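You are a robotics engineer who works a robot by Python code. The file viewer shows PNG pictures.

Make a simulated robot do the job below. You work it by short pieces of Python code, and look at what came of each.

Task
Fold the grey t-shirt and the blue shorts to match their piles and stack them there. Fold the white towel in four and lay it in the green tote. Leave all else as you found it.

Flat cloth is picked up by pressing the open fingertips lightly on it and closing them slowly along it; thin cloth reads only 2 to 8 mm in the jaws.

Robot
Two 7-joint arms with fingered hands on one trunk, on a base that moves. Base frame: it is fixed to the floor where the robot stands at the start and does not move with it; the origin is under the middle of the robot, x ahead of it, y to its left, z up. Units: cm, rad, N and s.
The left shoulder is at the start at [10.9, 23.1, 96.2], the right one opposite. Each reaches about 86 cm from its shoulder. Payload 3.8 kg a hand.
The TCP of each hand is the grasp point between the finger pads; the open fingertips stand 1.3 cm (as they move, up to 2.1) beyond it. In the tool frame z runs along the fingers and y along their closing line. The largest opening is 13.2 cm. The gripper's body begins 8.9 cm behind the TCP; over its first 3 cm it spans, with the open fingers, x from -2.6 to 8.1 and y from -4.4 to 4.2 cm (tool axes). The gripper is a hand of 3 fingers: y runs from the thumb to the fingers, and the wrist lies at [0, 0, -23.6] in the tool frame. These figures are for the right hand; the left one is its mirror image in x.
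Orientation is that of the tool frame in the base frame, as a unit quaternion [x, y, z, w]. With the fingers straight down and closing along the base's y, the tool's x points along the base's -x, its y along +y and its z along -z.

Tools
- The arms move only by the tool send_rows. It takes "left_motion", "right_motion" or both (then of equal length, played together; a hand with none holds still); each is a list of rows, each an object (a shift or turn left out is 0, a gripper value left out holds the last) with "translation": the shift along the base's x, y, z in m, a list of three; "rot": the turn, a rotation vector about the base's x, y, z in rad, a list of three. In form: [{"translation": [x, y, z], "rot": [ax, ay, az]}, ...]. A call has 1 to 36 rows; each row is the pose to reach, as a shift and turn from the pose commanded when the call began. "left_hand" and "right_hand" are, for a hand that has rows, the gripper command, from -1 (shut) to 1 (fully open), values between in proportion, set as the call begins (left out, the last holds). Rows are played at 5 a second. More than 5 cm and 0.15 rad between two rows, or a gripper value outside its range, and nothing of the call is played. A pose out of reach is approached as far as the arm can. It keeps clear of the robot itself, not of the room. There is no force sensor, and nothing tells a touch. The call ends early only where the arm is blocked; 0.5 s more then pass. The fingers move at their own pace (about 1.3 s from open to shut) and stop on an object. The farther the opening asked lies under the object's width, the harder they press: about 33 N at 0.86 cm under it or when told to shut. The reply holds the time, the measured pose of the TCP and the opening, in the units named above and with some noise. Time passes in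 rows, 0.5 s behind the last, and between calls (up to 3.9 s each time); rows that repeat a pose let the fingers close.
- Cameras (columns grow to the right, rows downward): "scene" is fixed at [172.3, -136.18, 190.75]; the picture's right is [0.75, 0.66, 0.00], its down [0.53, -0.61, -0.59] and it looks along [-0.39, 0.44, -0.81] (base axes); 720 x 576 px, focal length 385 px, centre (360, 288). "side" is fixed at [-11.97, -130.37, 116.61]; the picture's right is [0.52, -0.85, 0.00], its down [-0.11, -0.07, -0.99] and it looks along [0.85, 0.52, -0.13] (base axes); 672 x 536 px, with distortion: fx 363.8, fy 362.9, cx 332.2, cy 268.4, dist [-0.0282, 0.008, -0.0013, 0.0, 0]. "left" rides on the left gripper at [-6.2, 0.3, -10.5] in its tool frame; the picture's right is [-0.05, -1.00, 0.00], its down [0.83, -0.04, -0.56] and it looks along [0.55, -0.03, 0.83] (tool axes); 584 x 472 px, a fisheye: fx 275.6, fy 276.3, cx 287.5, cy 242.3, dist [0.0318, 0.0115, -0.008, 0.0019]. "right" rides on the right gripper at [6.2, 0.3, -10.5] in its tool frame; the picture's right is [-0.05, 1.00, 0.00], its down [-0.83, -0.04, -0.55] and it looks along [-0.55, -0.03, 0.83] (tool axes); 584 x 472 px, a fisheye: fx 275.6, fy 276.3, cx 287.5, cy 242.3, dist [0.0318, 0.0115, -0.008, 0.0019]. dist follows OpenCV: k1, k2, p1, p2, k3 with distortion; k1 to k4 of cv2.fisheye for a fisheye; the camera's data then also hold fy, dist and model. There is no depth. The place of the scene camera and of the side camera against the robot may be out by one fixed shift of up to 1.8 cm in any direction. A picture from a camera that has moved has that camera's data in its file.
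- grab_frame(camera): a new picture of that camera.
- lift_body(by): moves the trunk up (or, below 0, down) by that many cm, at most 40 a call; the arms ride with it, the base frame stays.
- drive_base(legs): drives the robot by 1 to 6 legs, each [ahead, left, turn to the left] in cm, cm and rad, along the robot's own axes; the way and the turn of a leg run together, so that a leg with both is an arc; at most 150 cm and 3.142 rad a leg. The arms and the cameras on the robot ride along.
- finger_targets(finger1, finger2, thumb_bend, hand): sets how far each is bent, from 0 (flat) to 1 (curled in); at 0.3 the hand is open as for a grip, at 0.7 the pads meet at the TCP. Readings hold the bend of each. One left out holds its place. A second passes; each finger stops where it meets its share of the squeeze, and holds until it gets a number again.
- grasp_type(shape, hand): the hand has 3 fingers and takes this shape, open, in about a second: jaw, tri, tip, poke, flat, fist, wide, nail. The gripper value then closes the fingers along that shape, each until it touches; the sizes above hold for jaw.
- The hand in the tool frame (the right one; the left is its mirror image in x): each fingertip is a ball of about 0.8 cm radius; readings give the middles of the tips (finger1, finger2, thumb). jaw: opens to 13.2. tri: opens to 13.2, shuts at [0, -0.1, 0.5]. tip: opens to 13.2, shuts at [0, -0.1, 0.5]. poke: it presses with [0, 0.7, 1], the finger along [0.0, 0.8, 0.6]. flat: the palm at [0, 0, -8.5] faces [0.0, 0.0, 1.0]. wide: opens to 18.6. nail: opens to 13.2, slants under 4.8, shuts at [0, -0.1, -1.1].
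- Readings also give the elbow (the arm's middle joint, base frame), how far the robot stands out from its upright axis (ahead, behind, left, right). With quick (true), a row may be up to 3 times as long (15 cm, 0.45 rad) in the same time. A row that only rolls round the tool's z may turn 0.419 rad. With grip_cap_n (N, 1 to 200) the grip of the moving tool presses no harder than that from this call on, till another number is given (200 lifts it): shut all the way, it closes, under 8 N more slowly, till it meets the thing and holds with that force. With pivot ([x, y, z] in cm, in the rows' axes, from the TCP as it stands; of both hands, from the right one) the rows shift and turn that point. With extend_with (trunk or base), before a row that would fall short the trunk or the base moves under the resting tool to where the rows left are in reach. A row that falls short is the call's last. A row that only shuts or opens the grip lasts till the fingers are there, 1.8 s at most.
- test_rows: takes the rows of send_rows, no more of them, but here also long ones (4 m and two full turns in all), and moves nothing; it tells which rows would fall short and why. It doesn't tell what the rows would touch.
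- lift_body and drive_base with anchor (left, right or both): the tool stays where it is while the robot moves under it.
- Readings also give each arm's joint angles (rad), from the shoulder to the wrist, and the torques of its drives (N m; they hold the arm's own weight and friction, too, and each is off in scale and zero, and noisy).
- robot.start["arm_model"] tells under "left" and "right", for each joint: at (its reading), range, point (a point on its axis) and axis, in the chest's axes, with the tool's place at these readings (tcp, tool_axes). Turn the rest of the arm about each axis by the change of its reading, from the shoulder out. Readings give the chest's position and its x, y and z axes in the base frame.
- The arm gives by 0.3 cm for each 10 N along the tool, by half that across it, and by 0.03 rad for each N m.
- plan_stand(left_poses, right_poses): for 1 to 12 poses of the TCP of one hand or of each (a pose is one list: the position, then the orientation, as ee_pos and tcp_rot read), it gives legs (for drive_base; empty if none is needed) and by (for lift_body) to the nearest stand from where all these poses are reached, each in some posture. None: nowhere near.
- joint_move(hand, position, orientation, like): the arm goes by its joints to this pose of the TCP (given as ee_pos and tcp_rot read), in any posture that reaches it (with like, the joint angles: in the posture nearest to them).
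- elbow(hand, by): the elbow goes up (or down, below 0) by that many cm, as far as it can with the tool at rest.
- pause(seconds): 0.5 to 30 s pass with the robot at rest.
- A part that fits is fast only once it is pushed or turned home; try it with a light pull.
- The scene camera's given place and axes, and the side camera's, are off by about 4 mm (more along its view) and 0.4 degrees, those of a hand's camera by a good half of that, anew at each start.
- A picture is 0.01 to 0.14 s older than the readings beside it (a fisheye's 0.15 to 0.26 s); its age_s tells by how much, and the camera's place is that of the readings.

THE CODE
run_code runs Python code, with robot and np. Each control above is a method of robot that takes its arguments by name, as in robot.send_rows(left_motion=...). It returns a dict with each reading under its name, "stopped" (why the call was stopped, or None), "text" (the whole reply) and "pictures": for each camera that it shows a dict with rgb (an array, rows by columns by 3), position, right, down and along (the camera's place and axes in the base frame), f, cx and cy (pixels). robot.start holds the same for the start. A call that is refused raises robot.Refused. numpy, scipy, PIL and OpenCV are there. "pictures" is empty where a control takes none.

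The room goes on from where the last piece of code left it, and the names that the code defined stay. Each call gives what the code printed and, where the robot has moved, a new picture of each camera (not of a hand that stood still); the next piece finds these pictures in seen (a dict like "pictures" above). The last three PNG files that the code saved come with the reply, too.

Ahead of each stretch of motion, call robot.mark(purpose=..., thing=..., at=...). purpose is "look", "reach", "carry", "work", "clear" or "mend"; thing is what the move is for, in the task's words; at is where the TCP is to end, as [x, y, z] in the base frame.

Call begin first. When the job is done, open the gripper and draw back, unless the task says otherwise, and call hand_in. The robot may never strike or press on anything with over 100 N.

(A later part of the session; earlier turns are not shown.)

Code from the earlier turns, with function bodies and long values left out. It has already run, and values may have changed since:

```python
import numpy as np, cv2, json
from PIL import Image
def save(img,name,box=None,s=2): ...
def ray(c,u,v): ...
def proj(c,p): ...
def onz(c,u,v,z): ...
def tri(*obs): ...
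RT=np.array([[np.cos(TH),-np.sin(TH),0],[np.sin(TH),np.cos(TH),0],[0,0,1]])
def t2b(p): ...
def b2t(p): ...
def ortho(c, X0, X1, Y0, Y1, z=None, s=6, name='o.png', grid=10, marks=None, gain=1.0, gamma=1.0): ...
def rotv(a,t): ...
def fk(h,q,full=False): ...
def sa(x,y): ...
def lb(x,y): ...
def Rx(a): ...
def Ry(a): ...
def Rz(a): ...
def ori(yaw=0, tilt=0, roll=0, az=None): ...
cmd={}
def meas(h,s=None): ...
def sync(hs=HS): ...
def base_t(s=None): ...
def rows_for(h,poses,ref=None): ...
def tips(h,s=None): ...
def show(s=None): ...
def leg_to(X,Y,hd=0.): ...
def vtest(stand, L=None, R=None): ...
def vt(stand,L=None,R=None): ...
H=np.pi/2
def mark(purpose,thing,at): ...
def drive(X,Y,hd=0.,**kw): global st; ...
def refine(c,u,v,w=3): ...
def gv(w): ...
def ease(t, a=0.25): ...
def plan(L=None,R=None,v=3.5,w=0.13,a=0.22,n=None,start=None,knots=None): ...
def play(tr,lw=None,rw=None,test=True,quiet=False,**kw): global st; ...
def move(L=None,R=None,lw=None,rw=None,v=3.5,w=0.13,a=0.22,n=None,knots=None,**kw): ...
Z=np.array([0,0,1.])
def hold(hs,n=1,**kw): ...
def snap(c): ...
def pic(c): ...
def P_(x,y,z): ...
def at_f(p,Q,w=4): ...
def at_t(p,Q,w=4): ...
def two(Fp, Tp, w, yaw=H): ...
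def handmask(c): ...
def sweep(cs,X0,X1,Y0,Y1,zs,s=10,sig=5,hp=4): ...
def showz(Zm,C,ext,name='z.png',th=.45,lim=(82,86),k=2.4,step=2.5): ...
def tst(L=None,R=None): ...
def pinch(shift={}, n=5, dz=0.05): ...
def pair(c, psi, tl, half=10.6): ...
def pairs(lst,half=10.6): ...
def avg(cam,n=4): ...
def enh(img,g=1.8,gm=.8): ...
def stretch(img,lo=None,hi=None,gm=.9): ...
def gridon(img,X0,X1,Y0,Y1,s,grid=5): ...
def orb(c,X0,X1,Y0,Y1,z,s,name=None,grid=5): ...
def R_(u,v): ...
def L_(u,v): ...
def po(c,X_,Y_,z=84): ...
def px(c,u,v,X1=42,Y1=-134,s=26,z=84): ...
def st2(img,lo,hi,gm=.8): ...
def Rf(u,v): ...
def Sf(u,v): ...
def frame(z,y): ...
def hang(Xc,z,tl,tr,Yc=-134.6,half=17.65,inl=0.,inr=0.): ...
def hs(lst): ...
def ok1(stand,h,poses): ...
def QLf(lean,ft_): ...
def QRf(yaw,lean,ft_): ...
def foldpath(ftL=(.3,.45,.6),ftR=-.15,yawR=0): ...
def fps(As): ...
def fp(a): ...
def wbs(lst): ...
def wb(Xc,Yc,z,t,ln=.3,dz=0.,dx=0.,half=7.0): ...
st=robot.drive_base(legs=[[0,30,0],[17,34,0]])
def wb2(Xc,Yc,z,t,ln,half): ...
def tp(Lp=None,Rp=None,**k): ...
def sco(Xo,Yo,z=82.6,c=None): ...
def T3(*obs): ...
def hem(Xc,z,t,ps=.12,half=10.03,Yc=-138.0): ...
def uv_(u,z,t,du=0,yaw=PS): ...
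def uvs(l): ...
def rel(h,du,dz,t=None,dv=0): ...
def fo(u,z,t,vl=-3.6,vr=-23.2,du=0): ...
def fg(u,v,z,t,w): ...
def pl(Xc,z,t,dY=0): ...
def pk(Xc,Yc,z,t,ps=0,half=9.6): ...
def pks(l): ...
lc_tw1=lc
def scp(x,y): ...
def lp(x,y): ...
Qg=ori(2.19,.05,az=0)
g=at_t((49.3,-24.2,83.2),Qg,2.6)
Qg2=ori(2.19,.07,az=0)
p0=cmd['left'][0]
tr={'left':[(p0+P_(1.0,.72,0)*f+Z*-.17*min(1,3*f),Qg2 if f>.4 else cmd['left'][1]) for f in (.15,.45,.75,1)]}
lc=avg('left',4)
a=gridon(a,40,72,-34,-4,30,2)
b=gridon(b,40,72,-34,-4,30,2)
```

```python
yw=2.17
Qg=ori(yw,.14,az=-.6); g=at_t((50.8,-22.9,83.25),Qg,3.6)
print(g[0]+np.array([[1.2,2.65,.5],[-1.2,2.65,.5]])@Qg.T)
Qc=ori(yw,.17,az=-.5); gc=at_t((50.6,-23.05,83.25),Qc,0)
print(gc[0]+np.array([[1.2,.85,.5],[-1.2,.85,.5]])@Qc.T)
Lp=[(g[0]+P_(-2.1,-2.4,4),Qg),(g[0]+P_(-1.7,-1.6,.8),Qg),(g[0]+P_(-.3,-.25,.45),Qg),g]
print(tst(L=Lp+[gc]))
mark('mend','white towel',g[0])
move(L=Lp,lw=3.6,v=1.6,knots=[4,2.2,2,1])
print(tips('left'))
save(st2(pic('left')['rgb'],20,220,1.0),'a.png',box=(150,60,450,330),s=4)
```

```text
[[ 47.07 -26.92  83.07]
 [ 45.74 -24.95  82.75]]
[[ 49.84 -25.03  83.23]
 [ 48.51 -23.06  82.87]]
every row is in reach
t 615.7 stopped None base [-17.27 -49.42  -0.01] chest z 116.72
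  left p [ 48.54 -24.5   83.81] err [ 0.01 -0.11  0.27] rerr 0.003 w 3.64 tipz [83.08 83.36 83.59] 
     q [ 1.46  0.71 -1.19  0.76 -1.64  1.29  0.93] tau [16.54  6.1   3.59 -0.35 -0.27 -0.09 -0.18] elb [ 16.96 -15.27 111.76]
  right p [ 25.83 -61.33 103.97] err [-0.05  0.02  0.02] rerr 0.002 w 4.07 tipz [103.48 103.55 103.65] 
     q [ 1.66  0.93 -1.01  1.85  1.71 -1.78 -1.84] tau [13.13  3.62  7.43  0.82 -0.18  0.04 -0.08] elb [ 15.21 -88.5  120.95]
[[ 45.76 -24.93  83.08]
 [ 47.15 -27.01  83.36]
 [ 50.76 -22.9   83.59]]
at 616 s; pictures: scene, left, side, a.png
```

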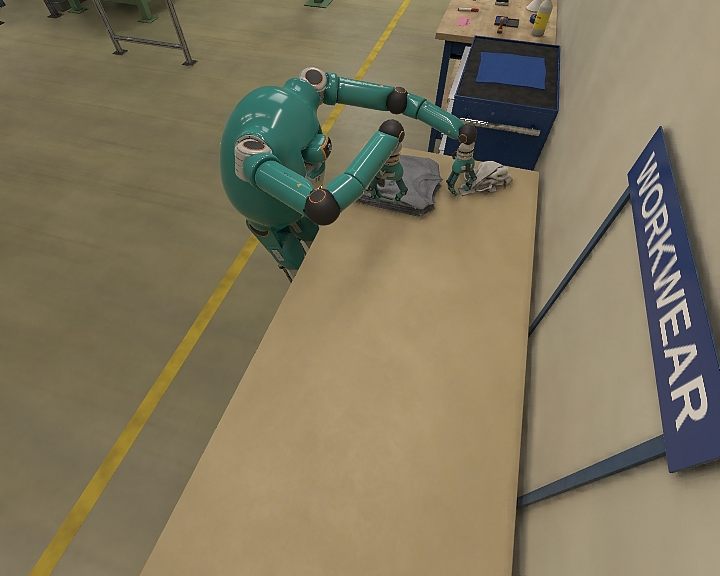

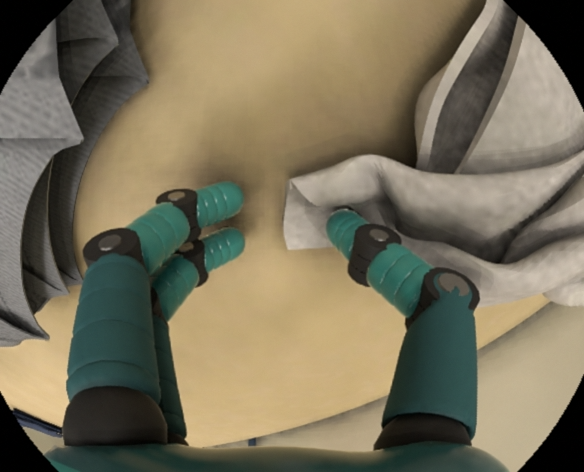

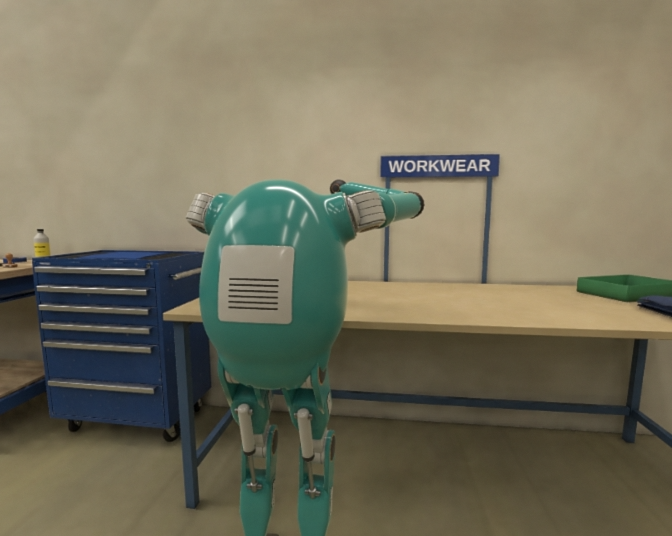

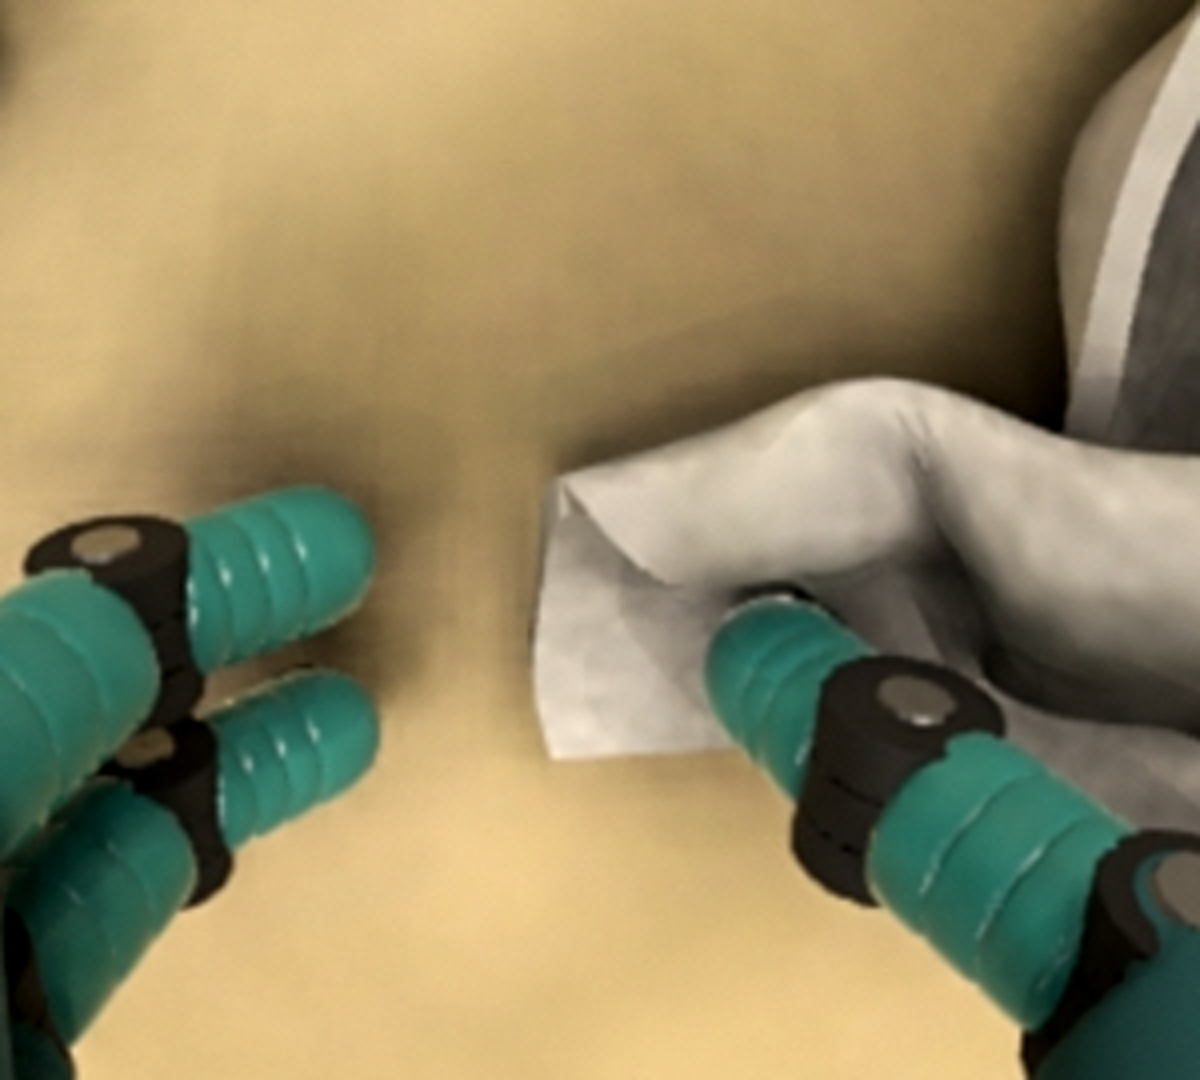

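```python
Q1=ori(yw,.10,az=-.9)
rows=[at_t((50.8-.75*f*.83,-22.9-.75*f*.56,83.1),Q1,3.6*(1-f)) for f in (.05,.3,.55,.8,1)]
print([ (r[0]+np.array([[1.2,w/2+.85,.5],[-1.2,w/2+.85,.5]])@Q1.T)[:,2].round(2) for r,w in zip(rows,(3.4,2.5,1.6,.7,0))])
r=tst(L=rows); print(r)
assert 'every row' in r
play({'left':rows},test=False,quiet=True,grip_cap_n=7,lw=0)
print(st['left_width'],tips('left'))
c0=pic('left')
hold(['left'],1,grip_cap_n=25,lw=0,quiet=True)
move(L=[(cmd['left'][0]+P_(.3,0,4),ori(2.15,.17,az=-.3))],v=1.5)
save(np.hstack([st2(c0['rgb'],20,220,1.0)[90:330,180:420],st2(pic('left')['rgb'],20,220,1.0)[90:330,180:420]]),'a.png',s=4)
```

```text
[array([83.11, 82.87]), array([83.12, 82.88]), array([83.13, 82.89]), array([83.13, 82.89]), array([83.14, 82.9 ])]
every row is in reach
0.42 [[ 47.96 -23.39  82.93]
 [ 49.38 -25.26  83.16]
 [ 50.45 -23.03  83.3 ]]
t 619.4 stopped None base [-17.27 -49.42  -0.01] chest z 116.7
  left p [ 49.78 -23.87  87.63] err [ 0.07 -0.07  0.11] rerr 0.002 w 0.0 tipz [87.29 87.59 87.66] 
     q [ 1.51  0.76 -1.2   0.82 -1.66  1.31  0.96] tau [19.02  6.02  4.98 -0.09 -0.01 -0.13 -0.13] elb [ 17.39 -14.55 113.98]
  right p [ 25.88 -61.31 103.95] err [0.01 0.04 0.  ] rerr 0.002 w 4.07 tipz [103.47 103.53 103.62] 
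     q [ 1.66  0.94 -1.01  1.85  1.71 -1.78 -1.84] tau [13.41  4.35  7.41  0.87 -0.16 -0.09 -0.08] elb [ 15.21 -88.5  120.95]
at 620 s; pictures: scene, left, side, a.png
```

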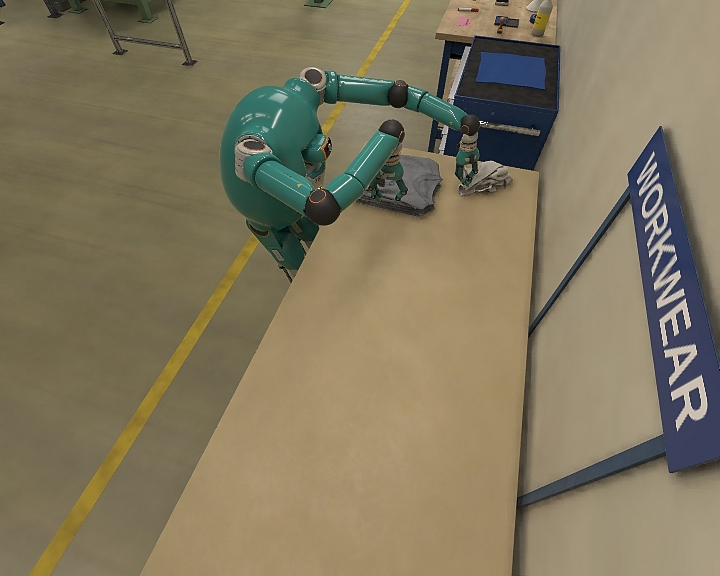

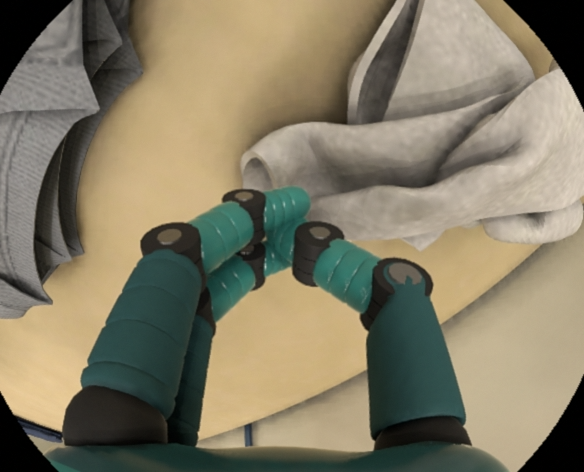

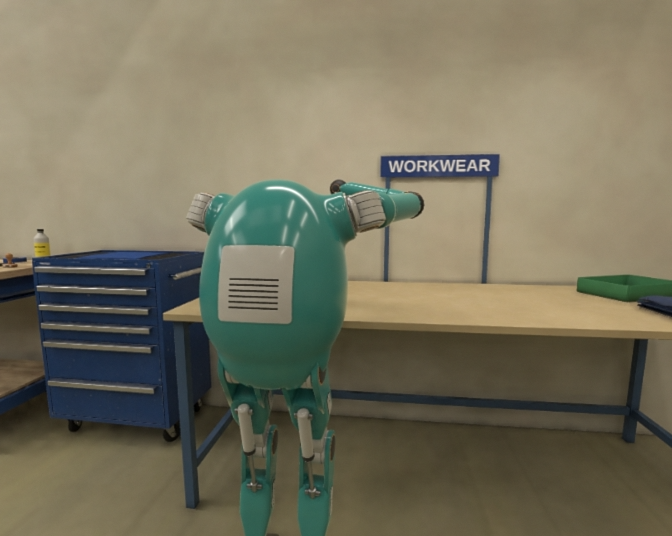

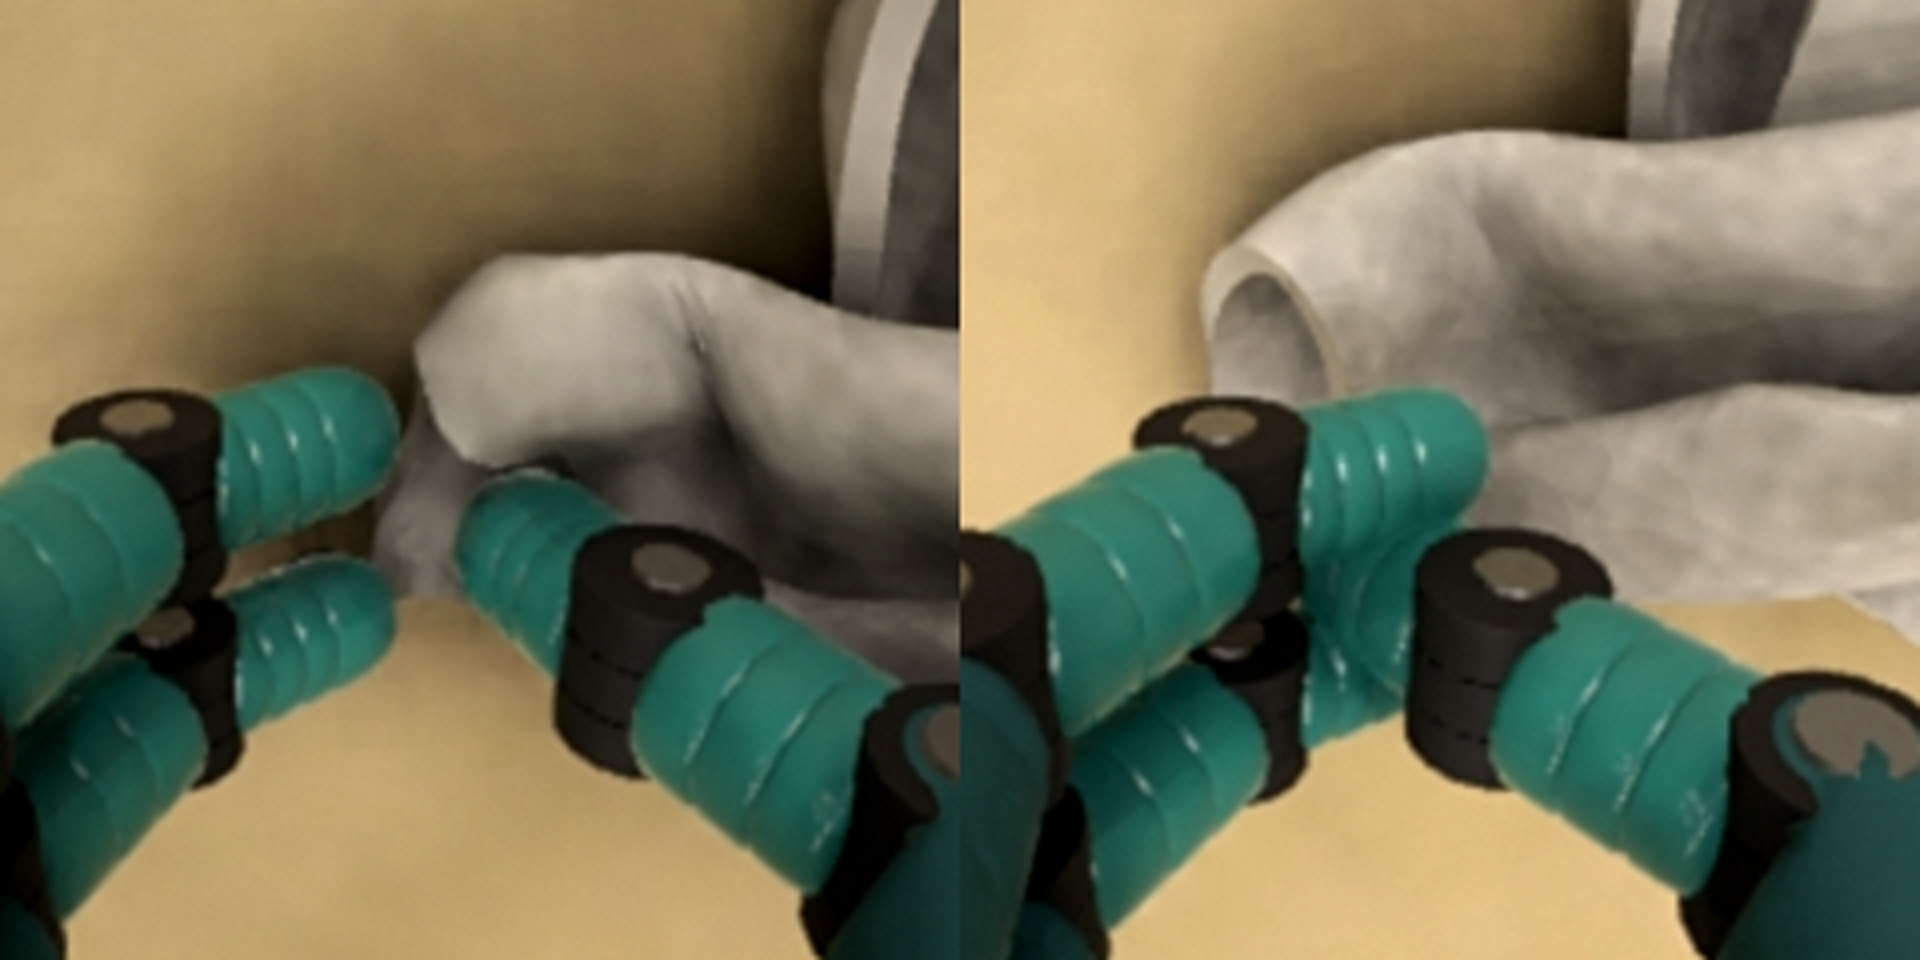

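```python
Qg=ori(.75,.15,az=.7)
g=(P_(49.7,-22.7,83.6),Qg)
print(g[0]+np.array([[1.2,4.1,.5],[-1.2,4.1,.5],[0,-4.15,.43]])@Qg.T)
Lp=[(P_(49.5,-23.3,90.3),ori(1.6,.2,az=0)),(P_(49.5,-22.8,89),ori(.85,.18,az=.5)),g]
print(tp(Lp))
move(L=Lp,lw=6.5,v=2,w=.14)
print(tips('left'))
save(st2(pic('left')['rgb'],20,220,1.0),'a.png',box=(130,60,450,360),s=4)
```

```text
[[ 46.1  -20.46  82.9 ]
 [ 47.83 -18.84  83.25]
 [ 52.58 -25.7   83.21]]
(16, 'every row is in reach')
t 625.5 stopped None base [-17.27 -49.42  -0.01] chest z 116.71
  left p [ 49.67 -22.64  83.68] err [-0.03  0.06  0.08] rerr 0.005 w 6.42 tipz [83.33 82.89 83.27] 
     q [ 1.52  0.62 -1.32  0.63 -1.71  1.31 -0.47] tau [18.88  5.73  3.3  -0.39 -0.12  0.05 -0.14] elb [ 18.39 -18.81 112.45]
  right p [ 25.87 -61.3  103.98] err [-0.    0.04  0.03] rerr 0.002 w 4.07 tipz [103.49 103.56 103.65] 
     q [ 1.66  0.93 -1.01  1.85  1.71 -1.78 -1.84] tau [12.98  4.69  7.29  0.73 -0.14  0.03 -0.14] elb [ 15.21 -88.5  120.95]
[[ 47.78 -18.82  83.33]
 [ 46.14 -20.43  82.89]
 [ 52.54 -25.55  83.27]]
at 626 s; pictures: scene, left, side, a.png
```

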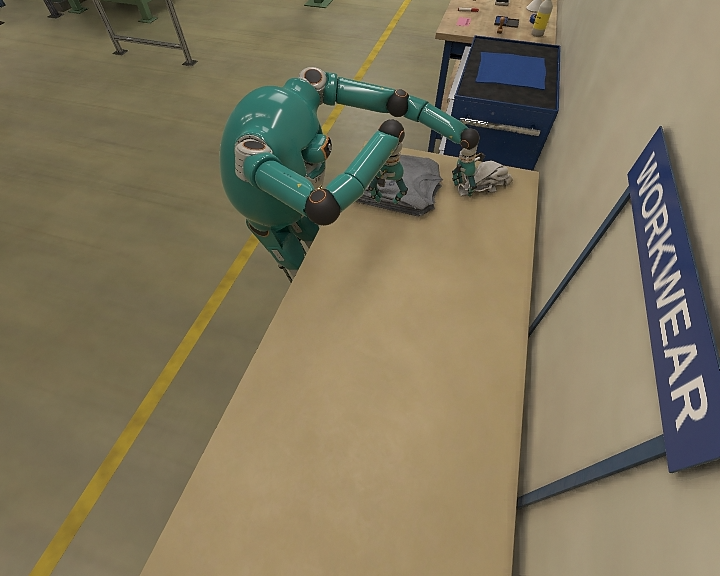

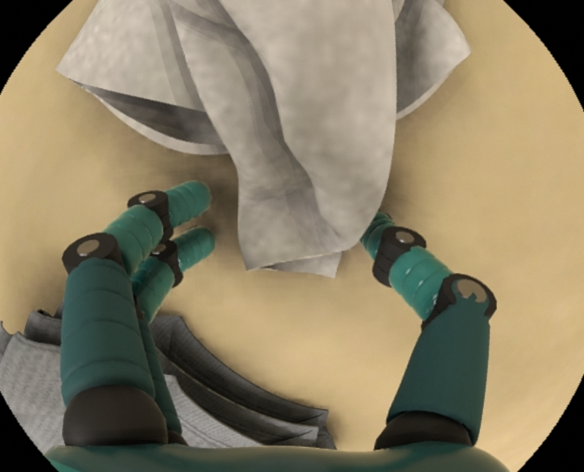

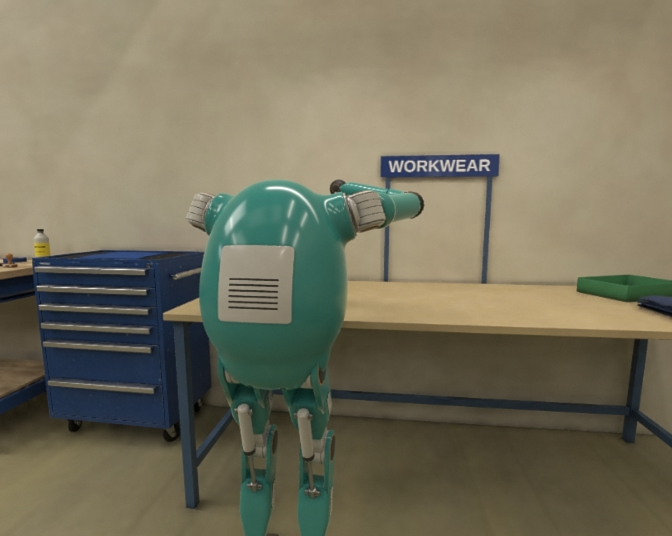

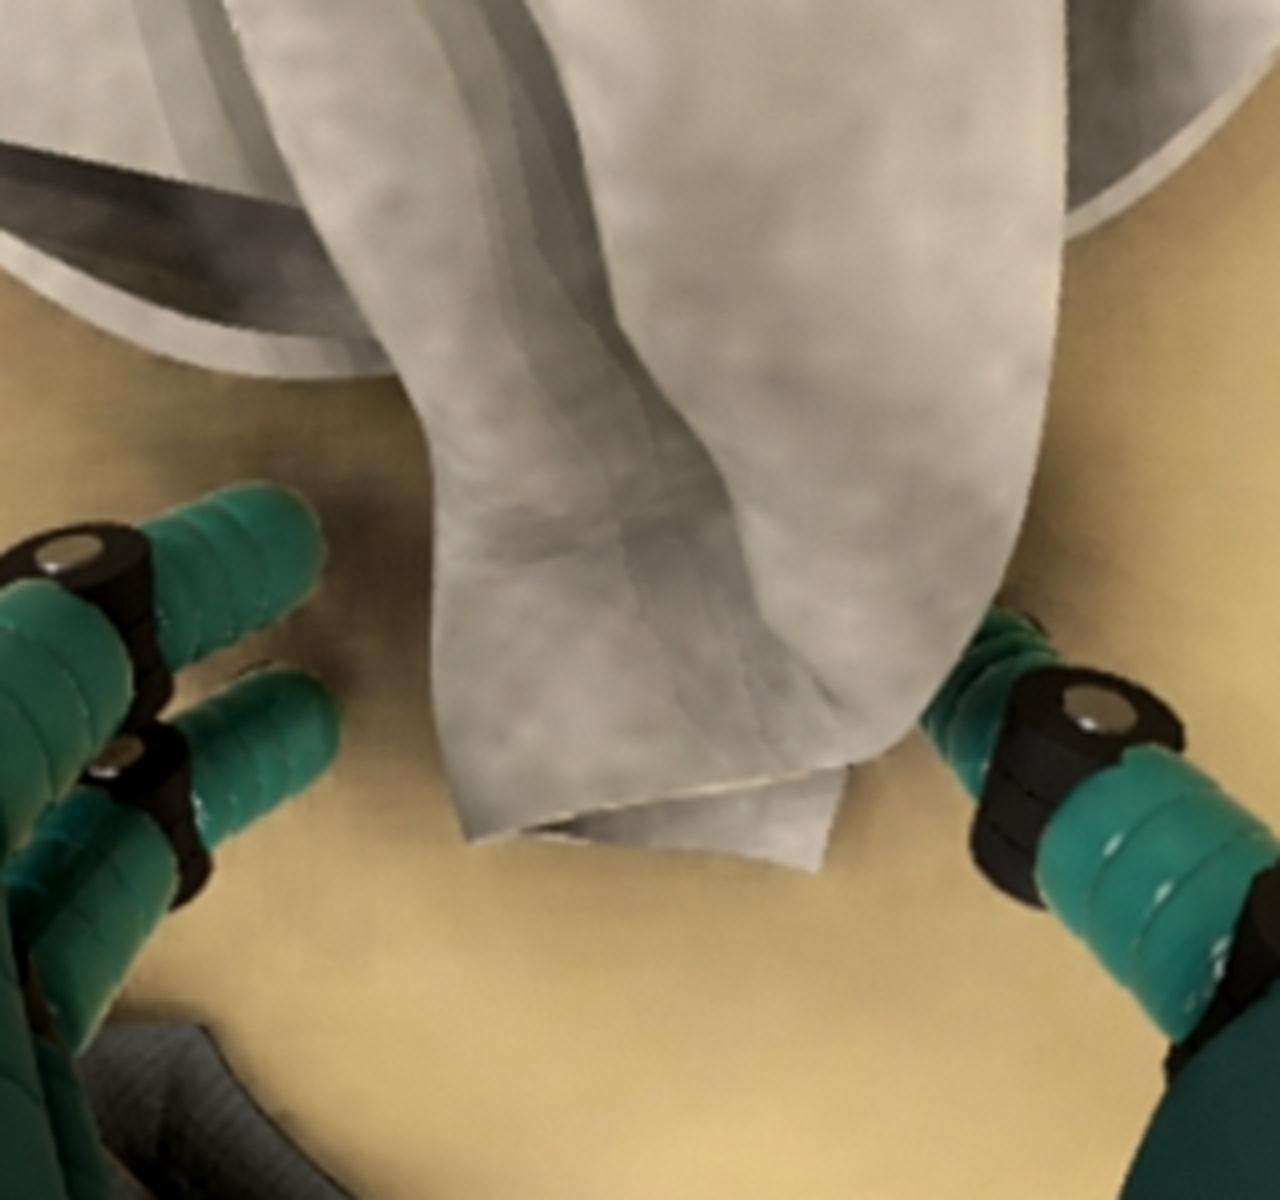

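```python
mark('work','white towel',(50,-27,140))
pinch({'left':(0,0,0)},n=7,dz=0.0)
move(L=[(P_(50.3,-22.7,88),ori(.8,.25,az=.3)),(P_(52,-23,96),ori(1.0,.45,az=0))],v=2.2)
save(st2(pic('left')['rgb'],20,220,1.0),'a.png',box=(130,30,450,360),s=3.5)
```

```text
[0.07]
t 628.8 stopped None base [-17.27 -49.42  -0.01] chest z 116.71
  left p [ 49.68 -22.58  83.77] err [-0.02  0.12  0.17] rerr 0.004 w 0.02 tipz [83.33 82.91 83.11] 
     q [ 1.53  0.62 -1.32  0.63 -1.71  1.31 -0.47] tau [17.5   5.33  3.28  0.1   0.18 -0.28 -0.13] elb [ 18.32 -18.72 112.61]
  right p [ 25.94 -61.35 103.94] err [ 0.07  0.   -0.01] rerr 0.002 w 4.07 tipz [103.46 103.52 103.61] 
     q [ 1.66  0.93 -1.01  1.85  1.71 -1.78 -1.84] tau [13.07  4.8   7.14  0.84 -0.18  0.01 -0.07] elb [ 15.21 -88.5  120.95]
t 631.2 stopped None base [-17.27 -49.42  -0.01] chest z 116.7
  left p [ 52.15 -22.92  96.07] err [0.15 0.08 0.07] rerr 0.004 w 0.02 tipz [95.5  94.88 95.88] 
     q [ 1.57  0.96 -1.23  1.18 -1.81  1.17  0.04] tau [17.38  5.89  6.34 -0.05 -0.27 -0.32 -0.15] elb [ 15.26  -9.66 117.71]
  right p [ 25.98 -61.34 103.96] err [0.11 0.01 0.01] rerr 0.002 w 4.07 tipz [103.48 103.54 103.63] 
     q [ 1.66  0.93 -1.01  1.85  1.71 -1.78 -1.84] tau [13.76  4.85  7.9   0.39 -0.14 -0.02 -0.07] elb [ 15.21 -88.5  120.95]
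at 631 s; pictures: scene, left, side, a.png
```

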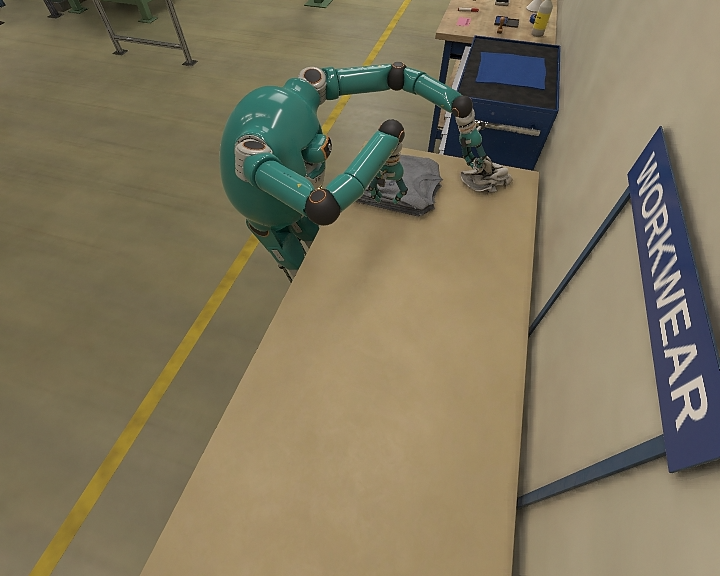

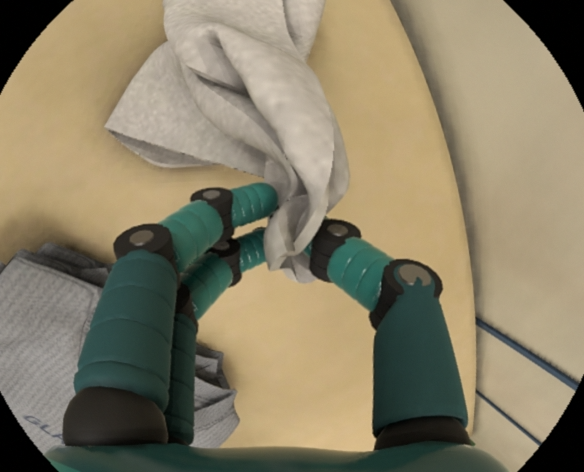

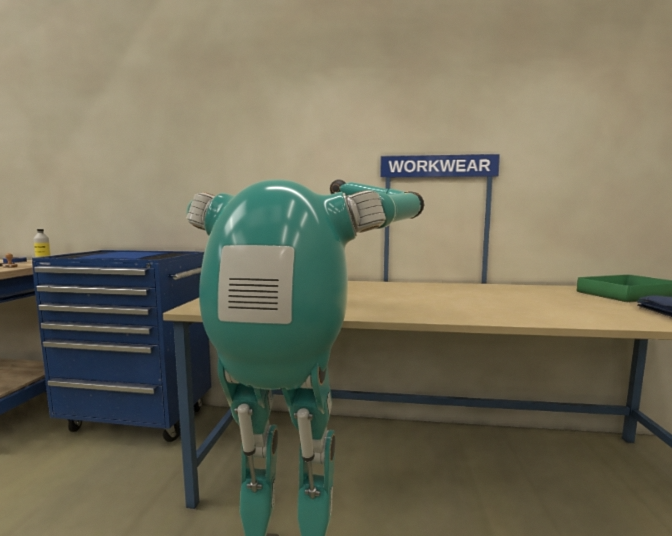

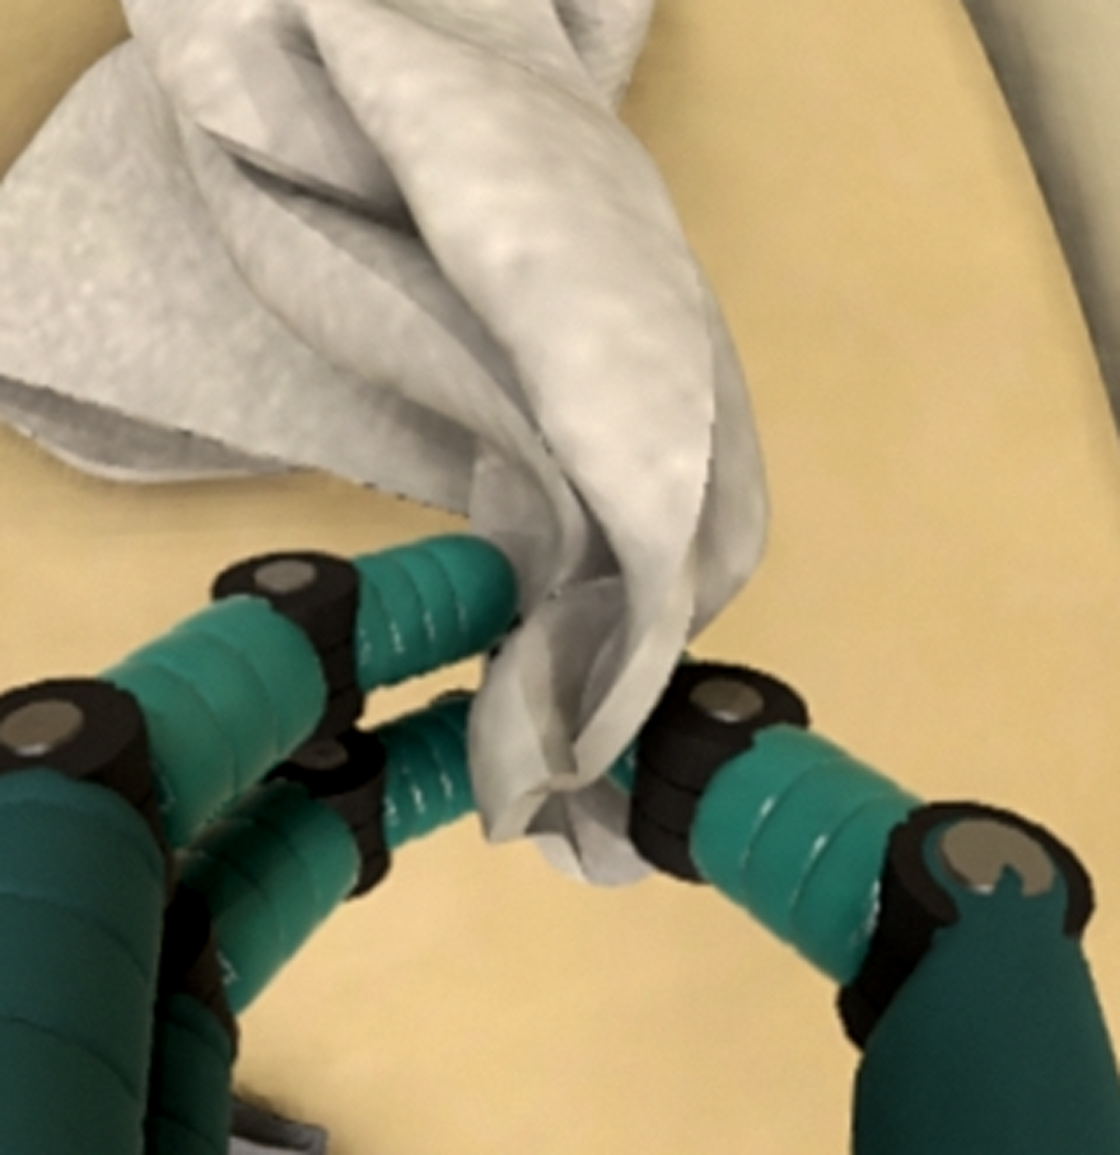

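```python
Lp=[(P_(55,-24,115),ori(1.3,.8,az=0)),(P_(55,-28,135),ori(1.5,1.05,az=0)),(P_(54,-33,148),ori(H,1.2,az=0))]
print(tp(Lp))
mark('carry','white towel',(40,-100,148))
move(L=Lp,v=3.2)
sc=avg('scene',3); sd=avg('side',3)
save(st2(sc['rgb'],20,210,1.0),'a.png',box=(400,20,560,240),s=5)
save(st2(sd['rgb'],20,220,1.0),'b.png',box=(200,120,360,320),s=5)
```

```text
(20, 'every row is in reach')
t 636.0 stopped None base [-17.27 -49.42  -0.01] chest z 116.72
  left p [ 54.02 -33.05 147.88] err [ 0.02 -0.05 -0.12] rerr 0.005 w 0.02 tipz [146.86 146.84 148.49] 
     q [ 2.27  0.78 -1.03  0.85 -2.1   1.26  0.56] tau [15.93  3.96  4.16  0.11 -0.66 -0.82 -0.06] elb [ 12.85 -20.25 137.18]
  right p [ 25.99 -61.35 103.94] err [ 0.12  0.   -0.01] rerr 0.002 w 4.07 tipz [103.46 103.52 103.61] 
     q [ 1.66  0.93 -1.02  1.85  1.71 -1.78 -1.84] tau [13.68  5.32  7.29  0.96 -0.18  0.   -0.01] elb [ 15.21 -88.5  120.95]
at 637 s; pictures: scene, left, side, a.png, b.png
```

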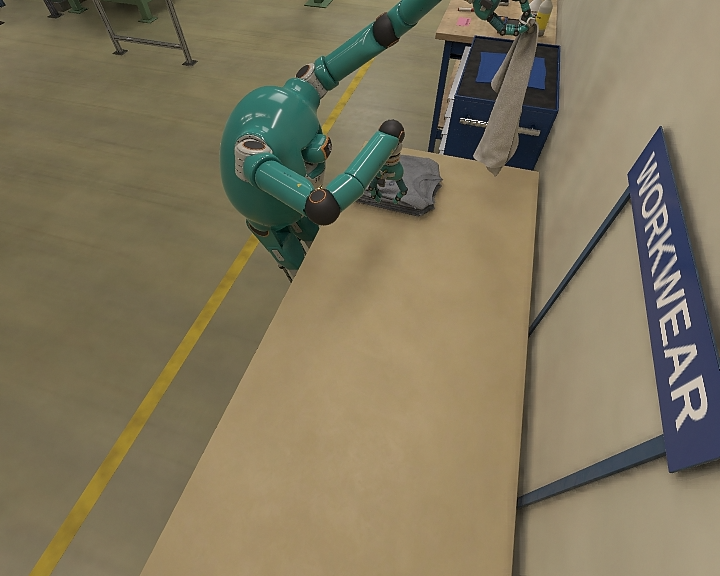

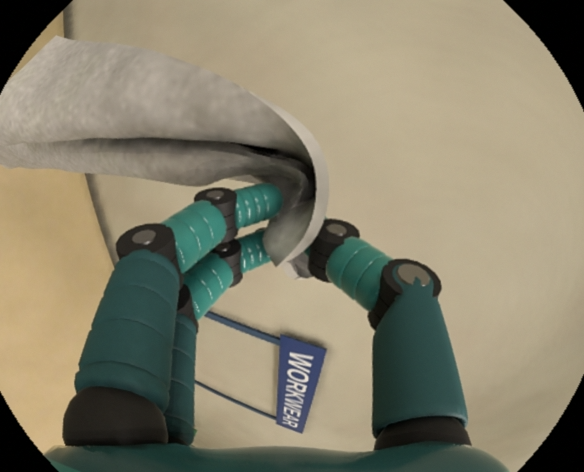

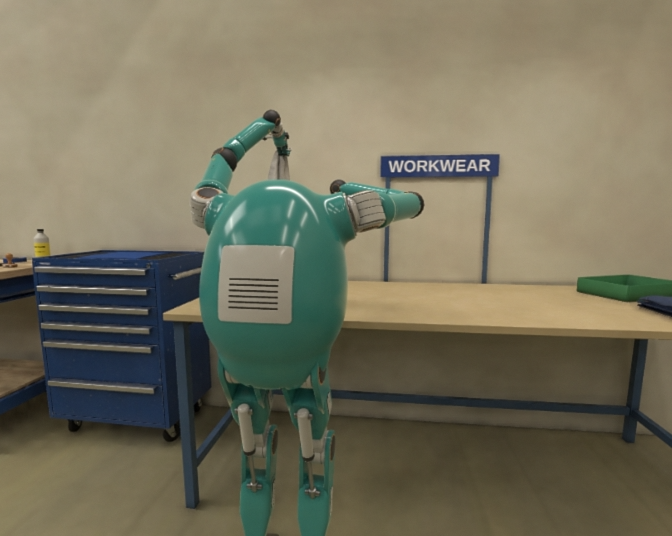

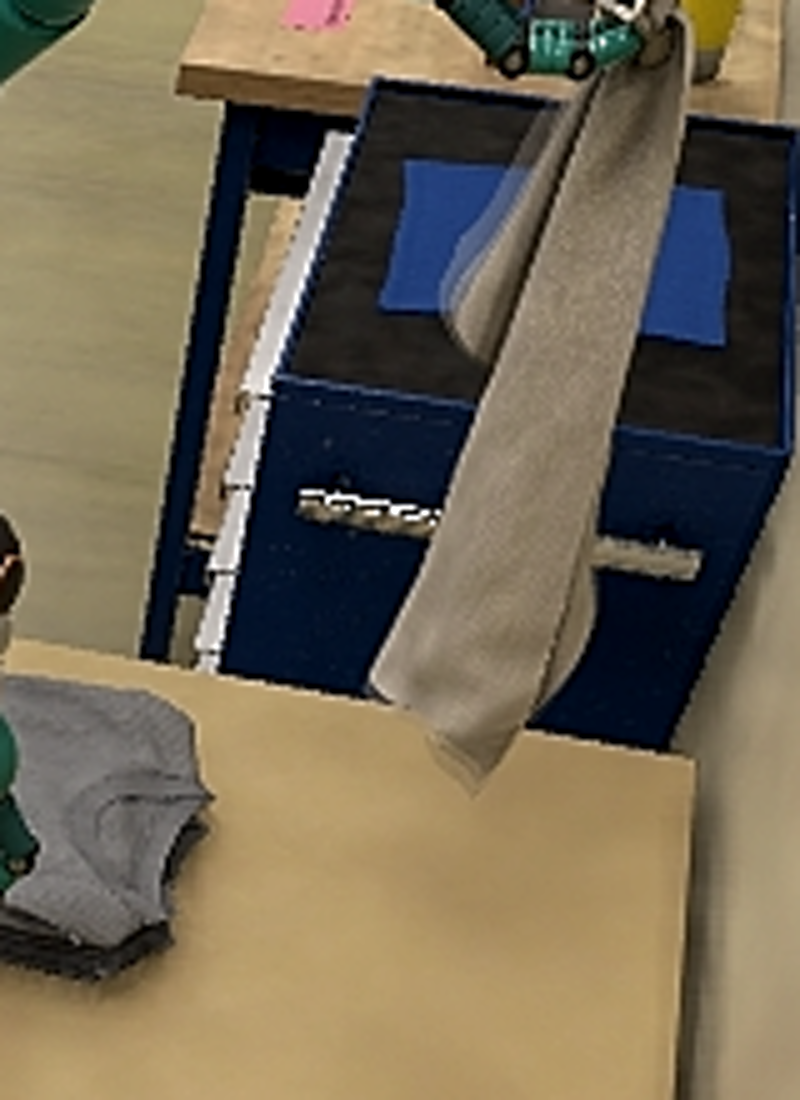

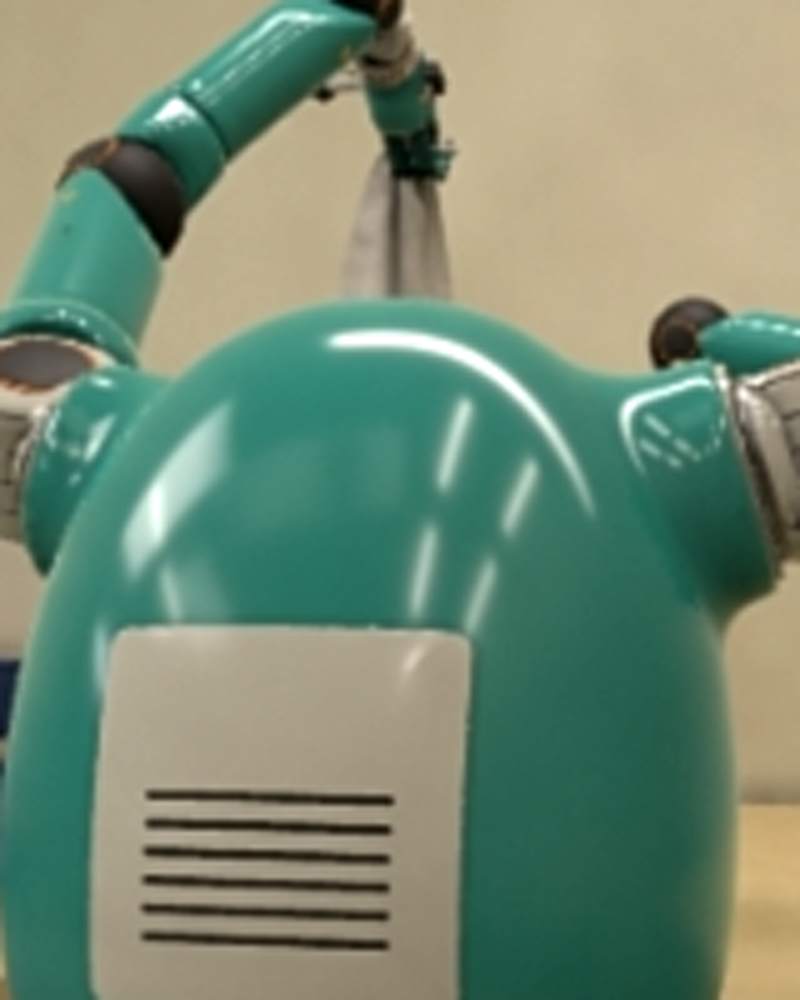

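```python
drive(-32,-124)
sc=avg('scene',4); sd=avg('side',4); rc=avg('right',2)
save(st2(sc['rgb'],20,210,1.0),'a.png',box=(330,130,520,400),s=4)
save(st2(sd['rgb'],20,220,1.0),'b.png',box=(400,110,520,320),s=5)
```

```text
t 648.6 stopped None base [ -31.16 -124.12    0.03] chest z 116.7
  left p [  39.72 -104.91  147.85] err [0. 0. 0.] rerr 0.000 w 0.02 tipz [146.83 146.81 148.46] 
     q [ 2.27  0.79 -1.04  0.85 -2.1   1.26  0.56] tau [16.77  3.77  4.37 -0.28 -0.61 -0.81 -0.12] elb [ -1.92 -93.65 137.33]
  right p [  12.67 -134.43  104.01] err [0. 0. 0.] rerr 0.000 w 4.07 tipz [103.52 103.58 103.69] 
     q [ 1.66  0.93 -1.01  1.85  1.71 -1.78 -1.84] tau [13.63  4.53  7.94  0.73 -0.08 -0.03 -0.08] elb [   2.86 -161.96  120.71]
at 651 s; pictures: scene, right, left, side, a.png, b.png
```

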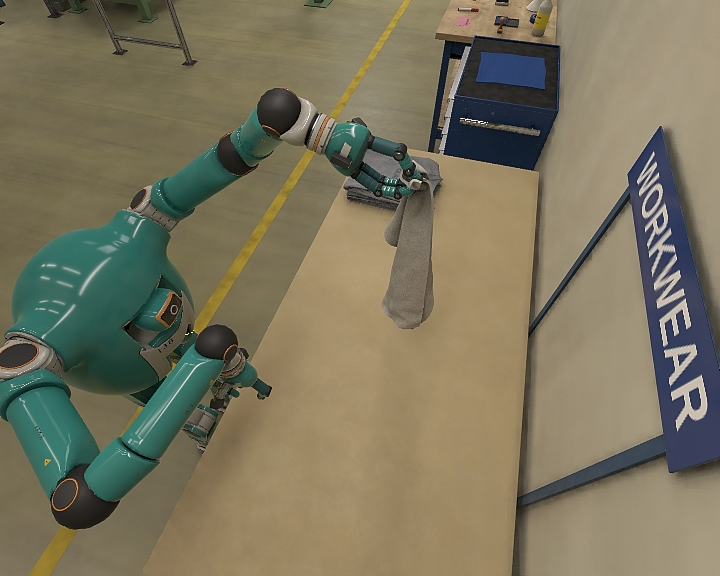

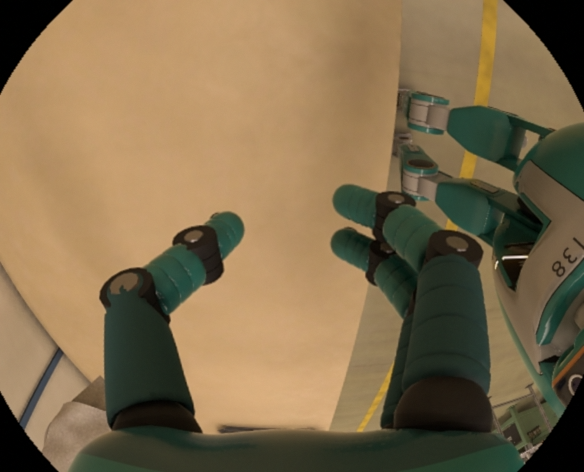

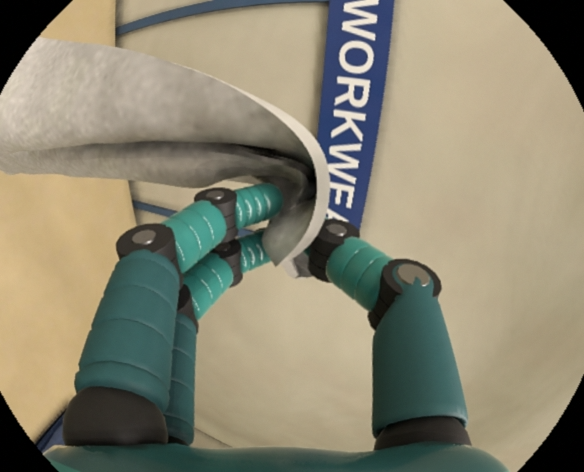

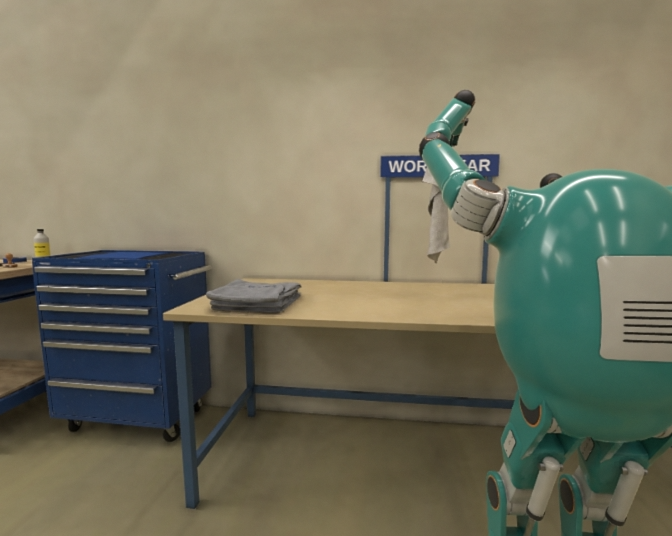

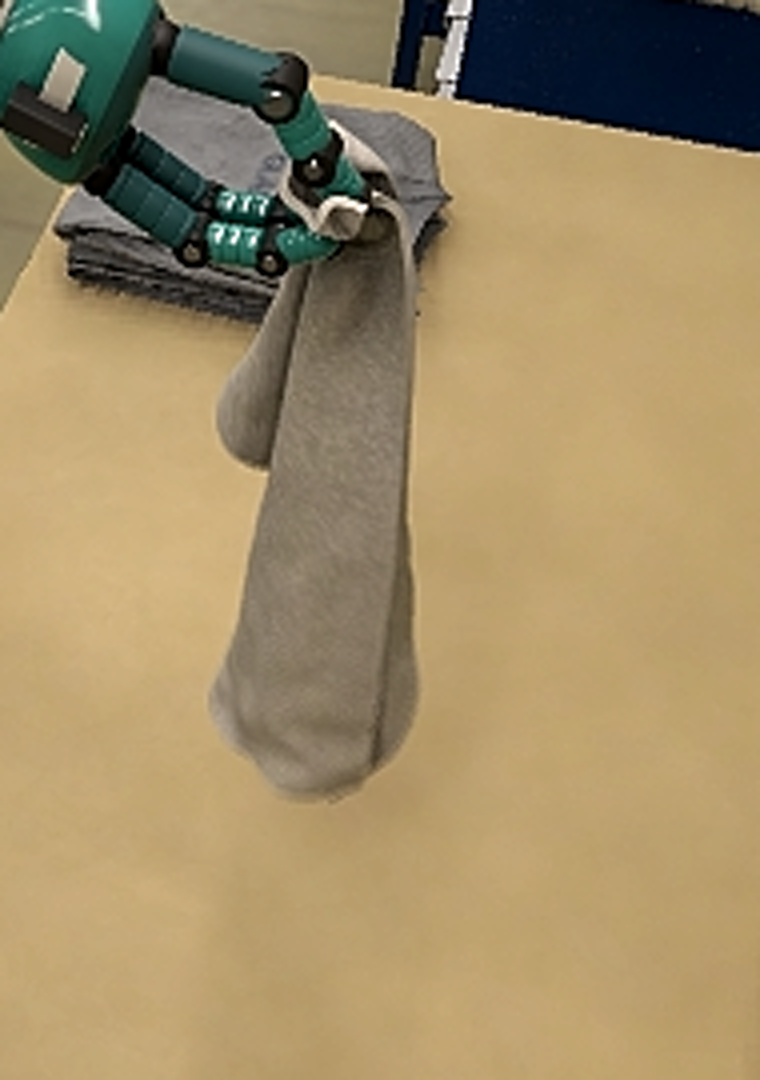

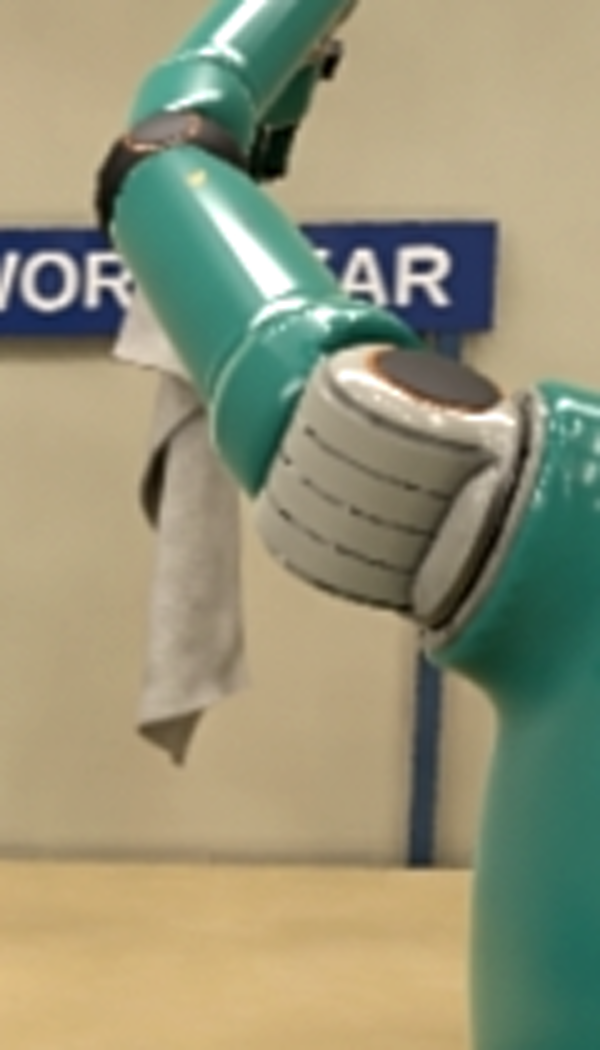

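```python
def onX(c,u,v,Xp):
    o,d=ray(c,u,v); o=b2t(o); d=d@RT; return o+d*(Xp-o[0])/d[0]
def onY(c,u,v,Yp):
    o,d=ray(c,u,v); o=b2t(o); d=d@RT; return o+d*(Yp-o[1])/d[1]
sc=avg('scene',8); sd=avg('side',10); rc=avg('right',3); lc=avg('left',3)
for n,(u,v) in dict(B=(422.6,181),D=(435.8,263.3),C=(427.4,255),r=(449.6,247.6),loop=(428,208)).items(): print(n,onX(sd,u,v,40))
save(st2(sc['rgb'],40,190,1.0),'a.png',box=(370,165,450,340),s=7)
save(st2(sd['rgb'],60,200,1.0),'b.png',box=(410,160,465,275),s=11)
save(st2(rc['rgb'],30,200,1.0),'c.png',box=(20,350,160,472),s=7)
```

```text
B [ 40.   -95.78 132.64]
D [  40.   -102.43   97.91]
C [ 40.   -98.78 101.45]
r [  40.   -107.91  104.73]
loop [ 40.   -98.36 121.42]
at 653 s; pictures: a.png, b.png, c.png
```

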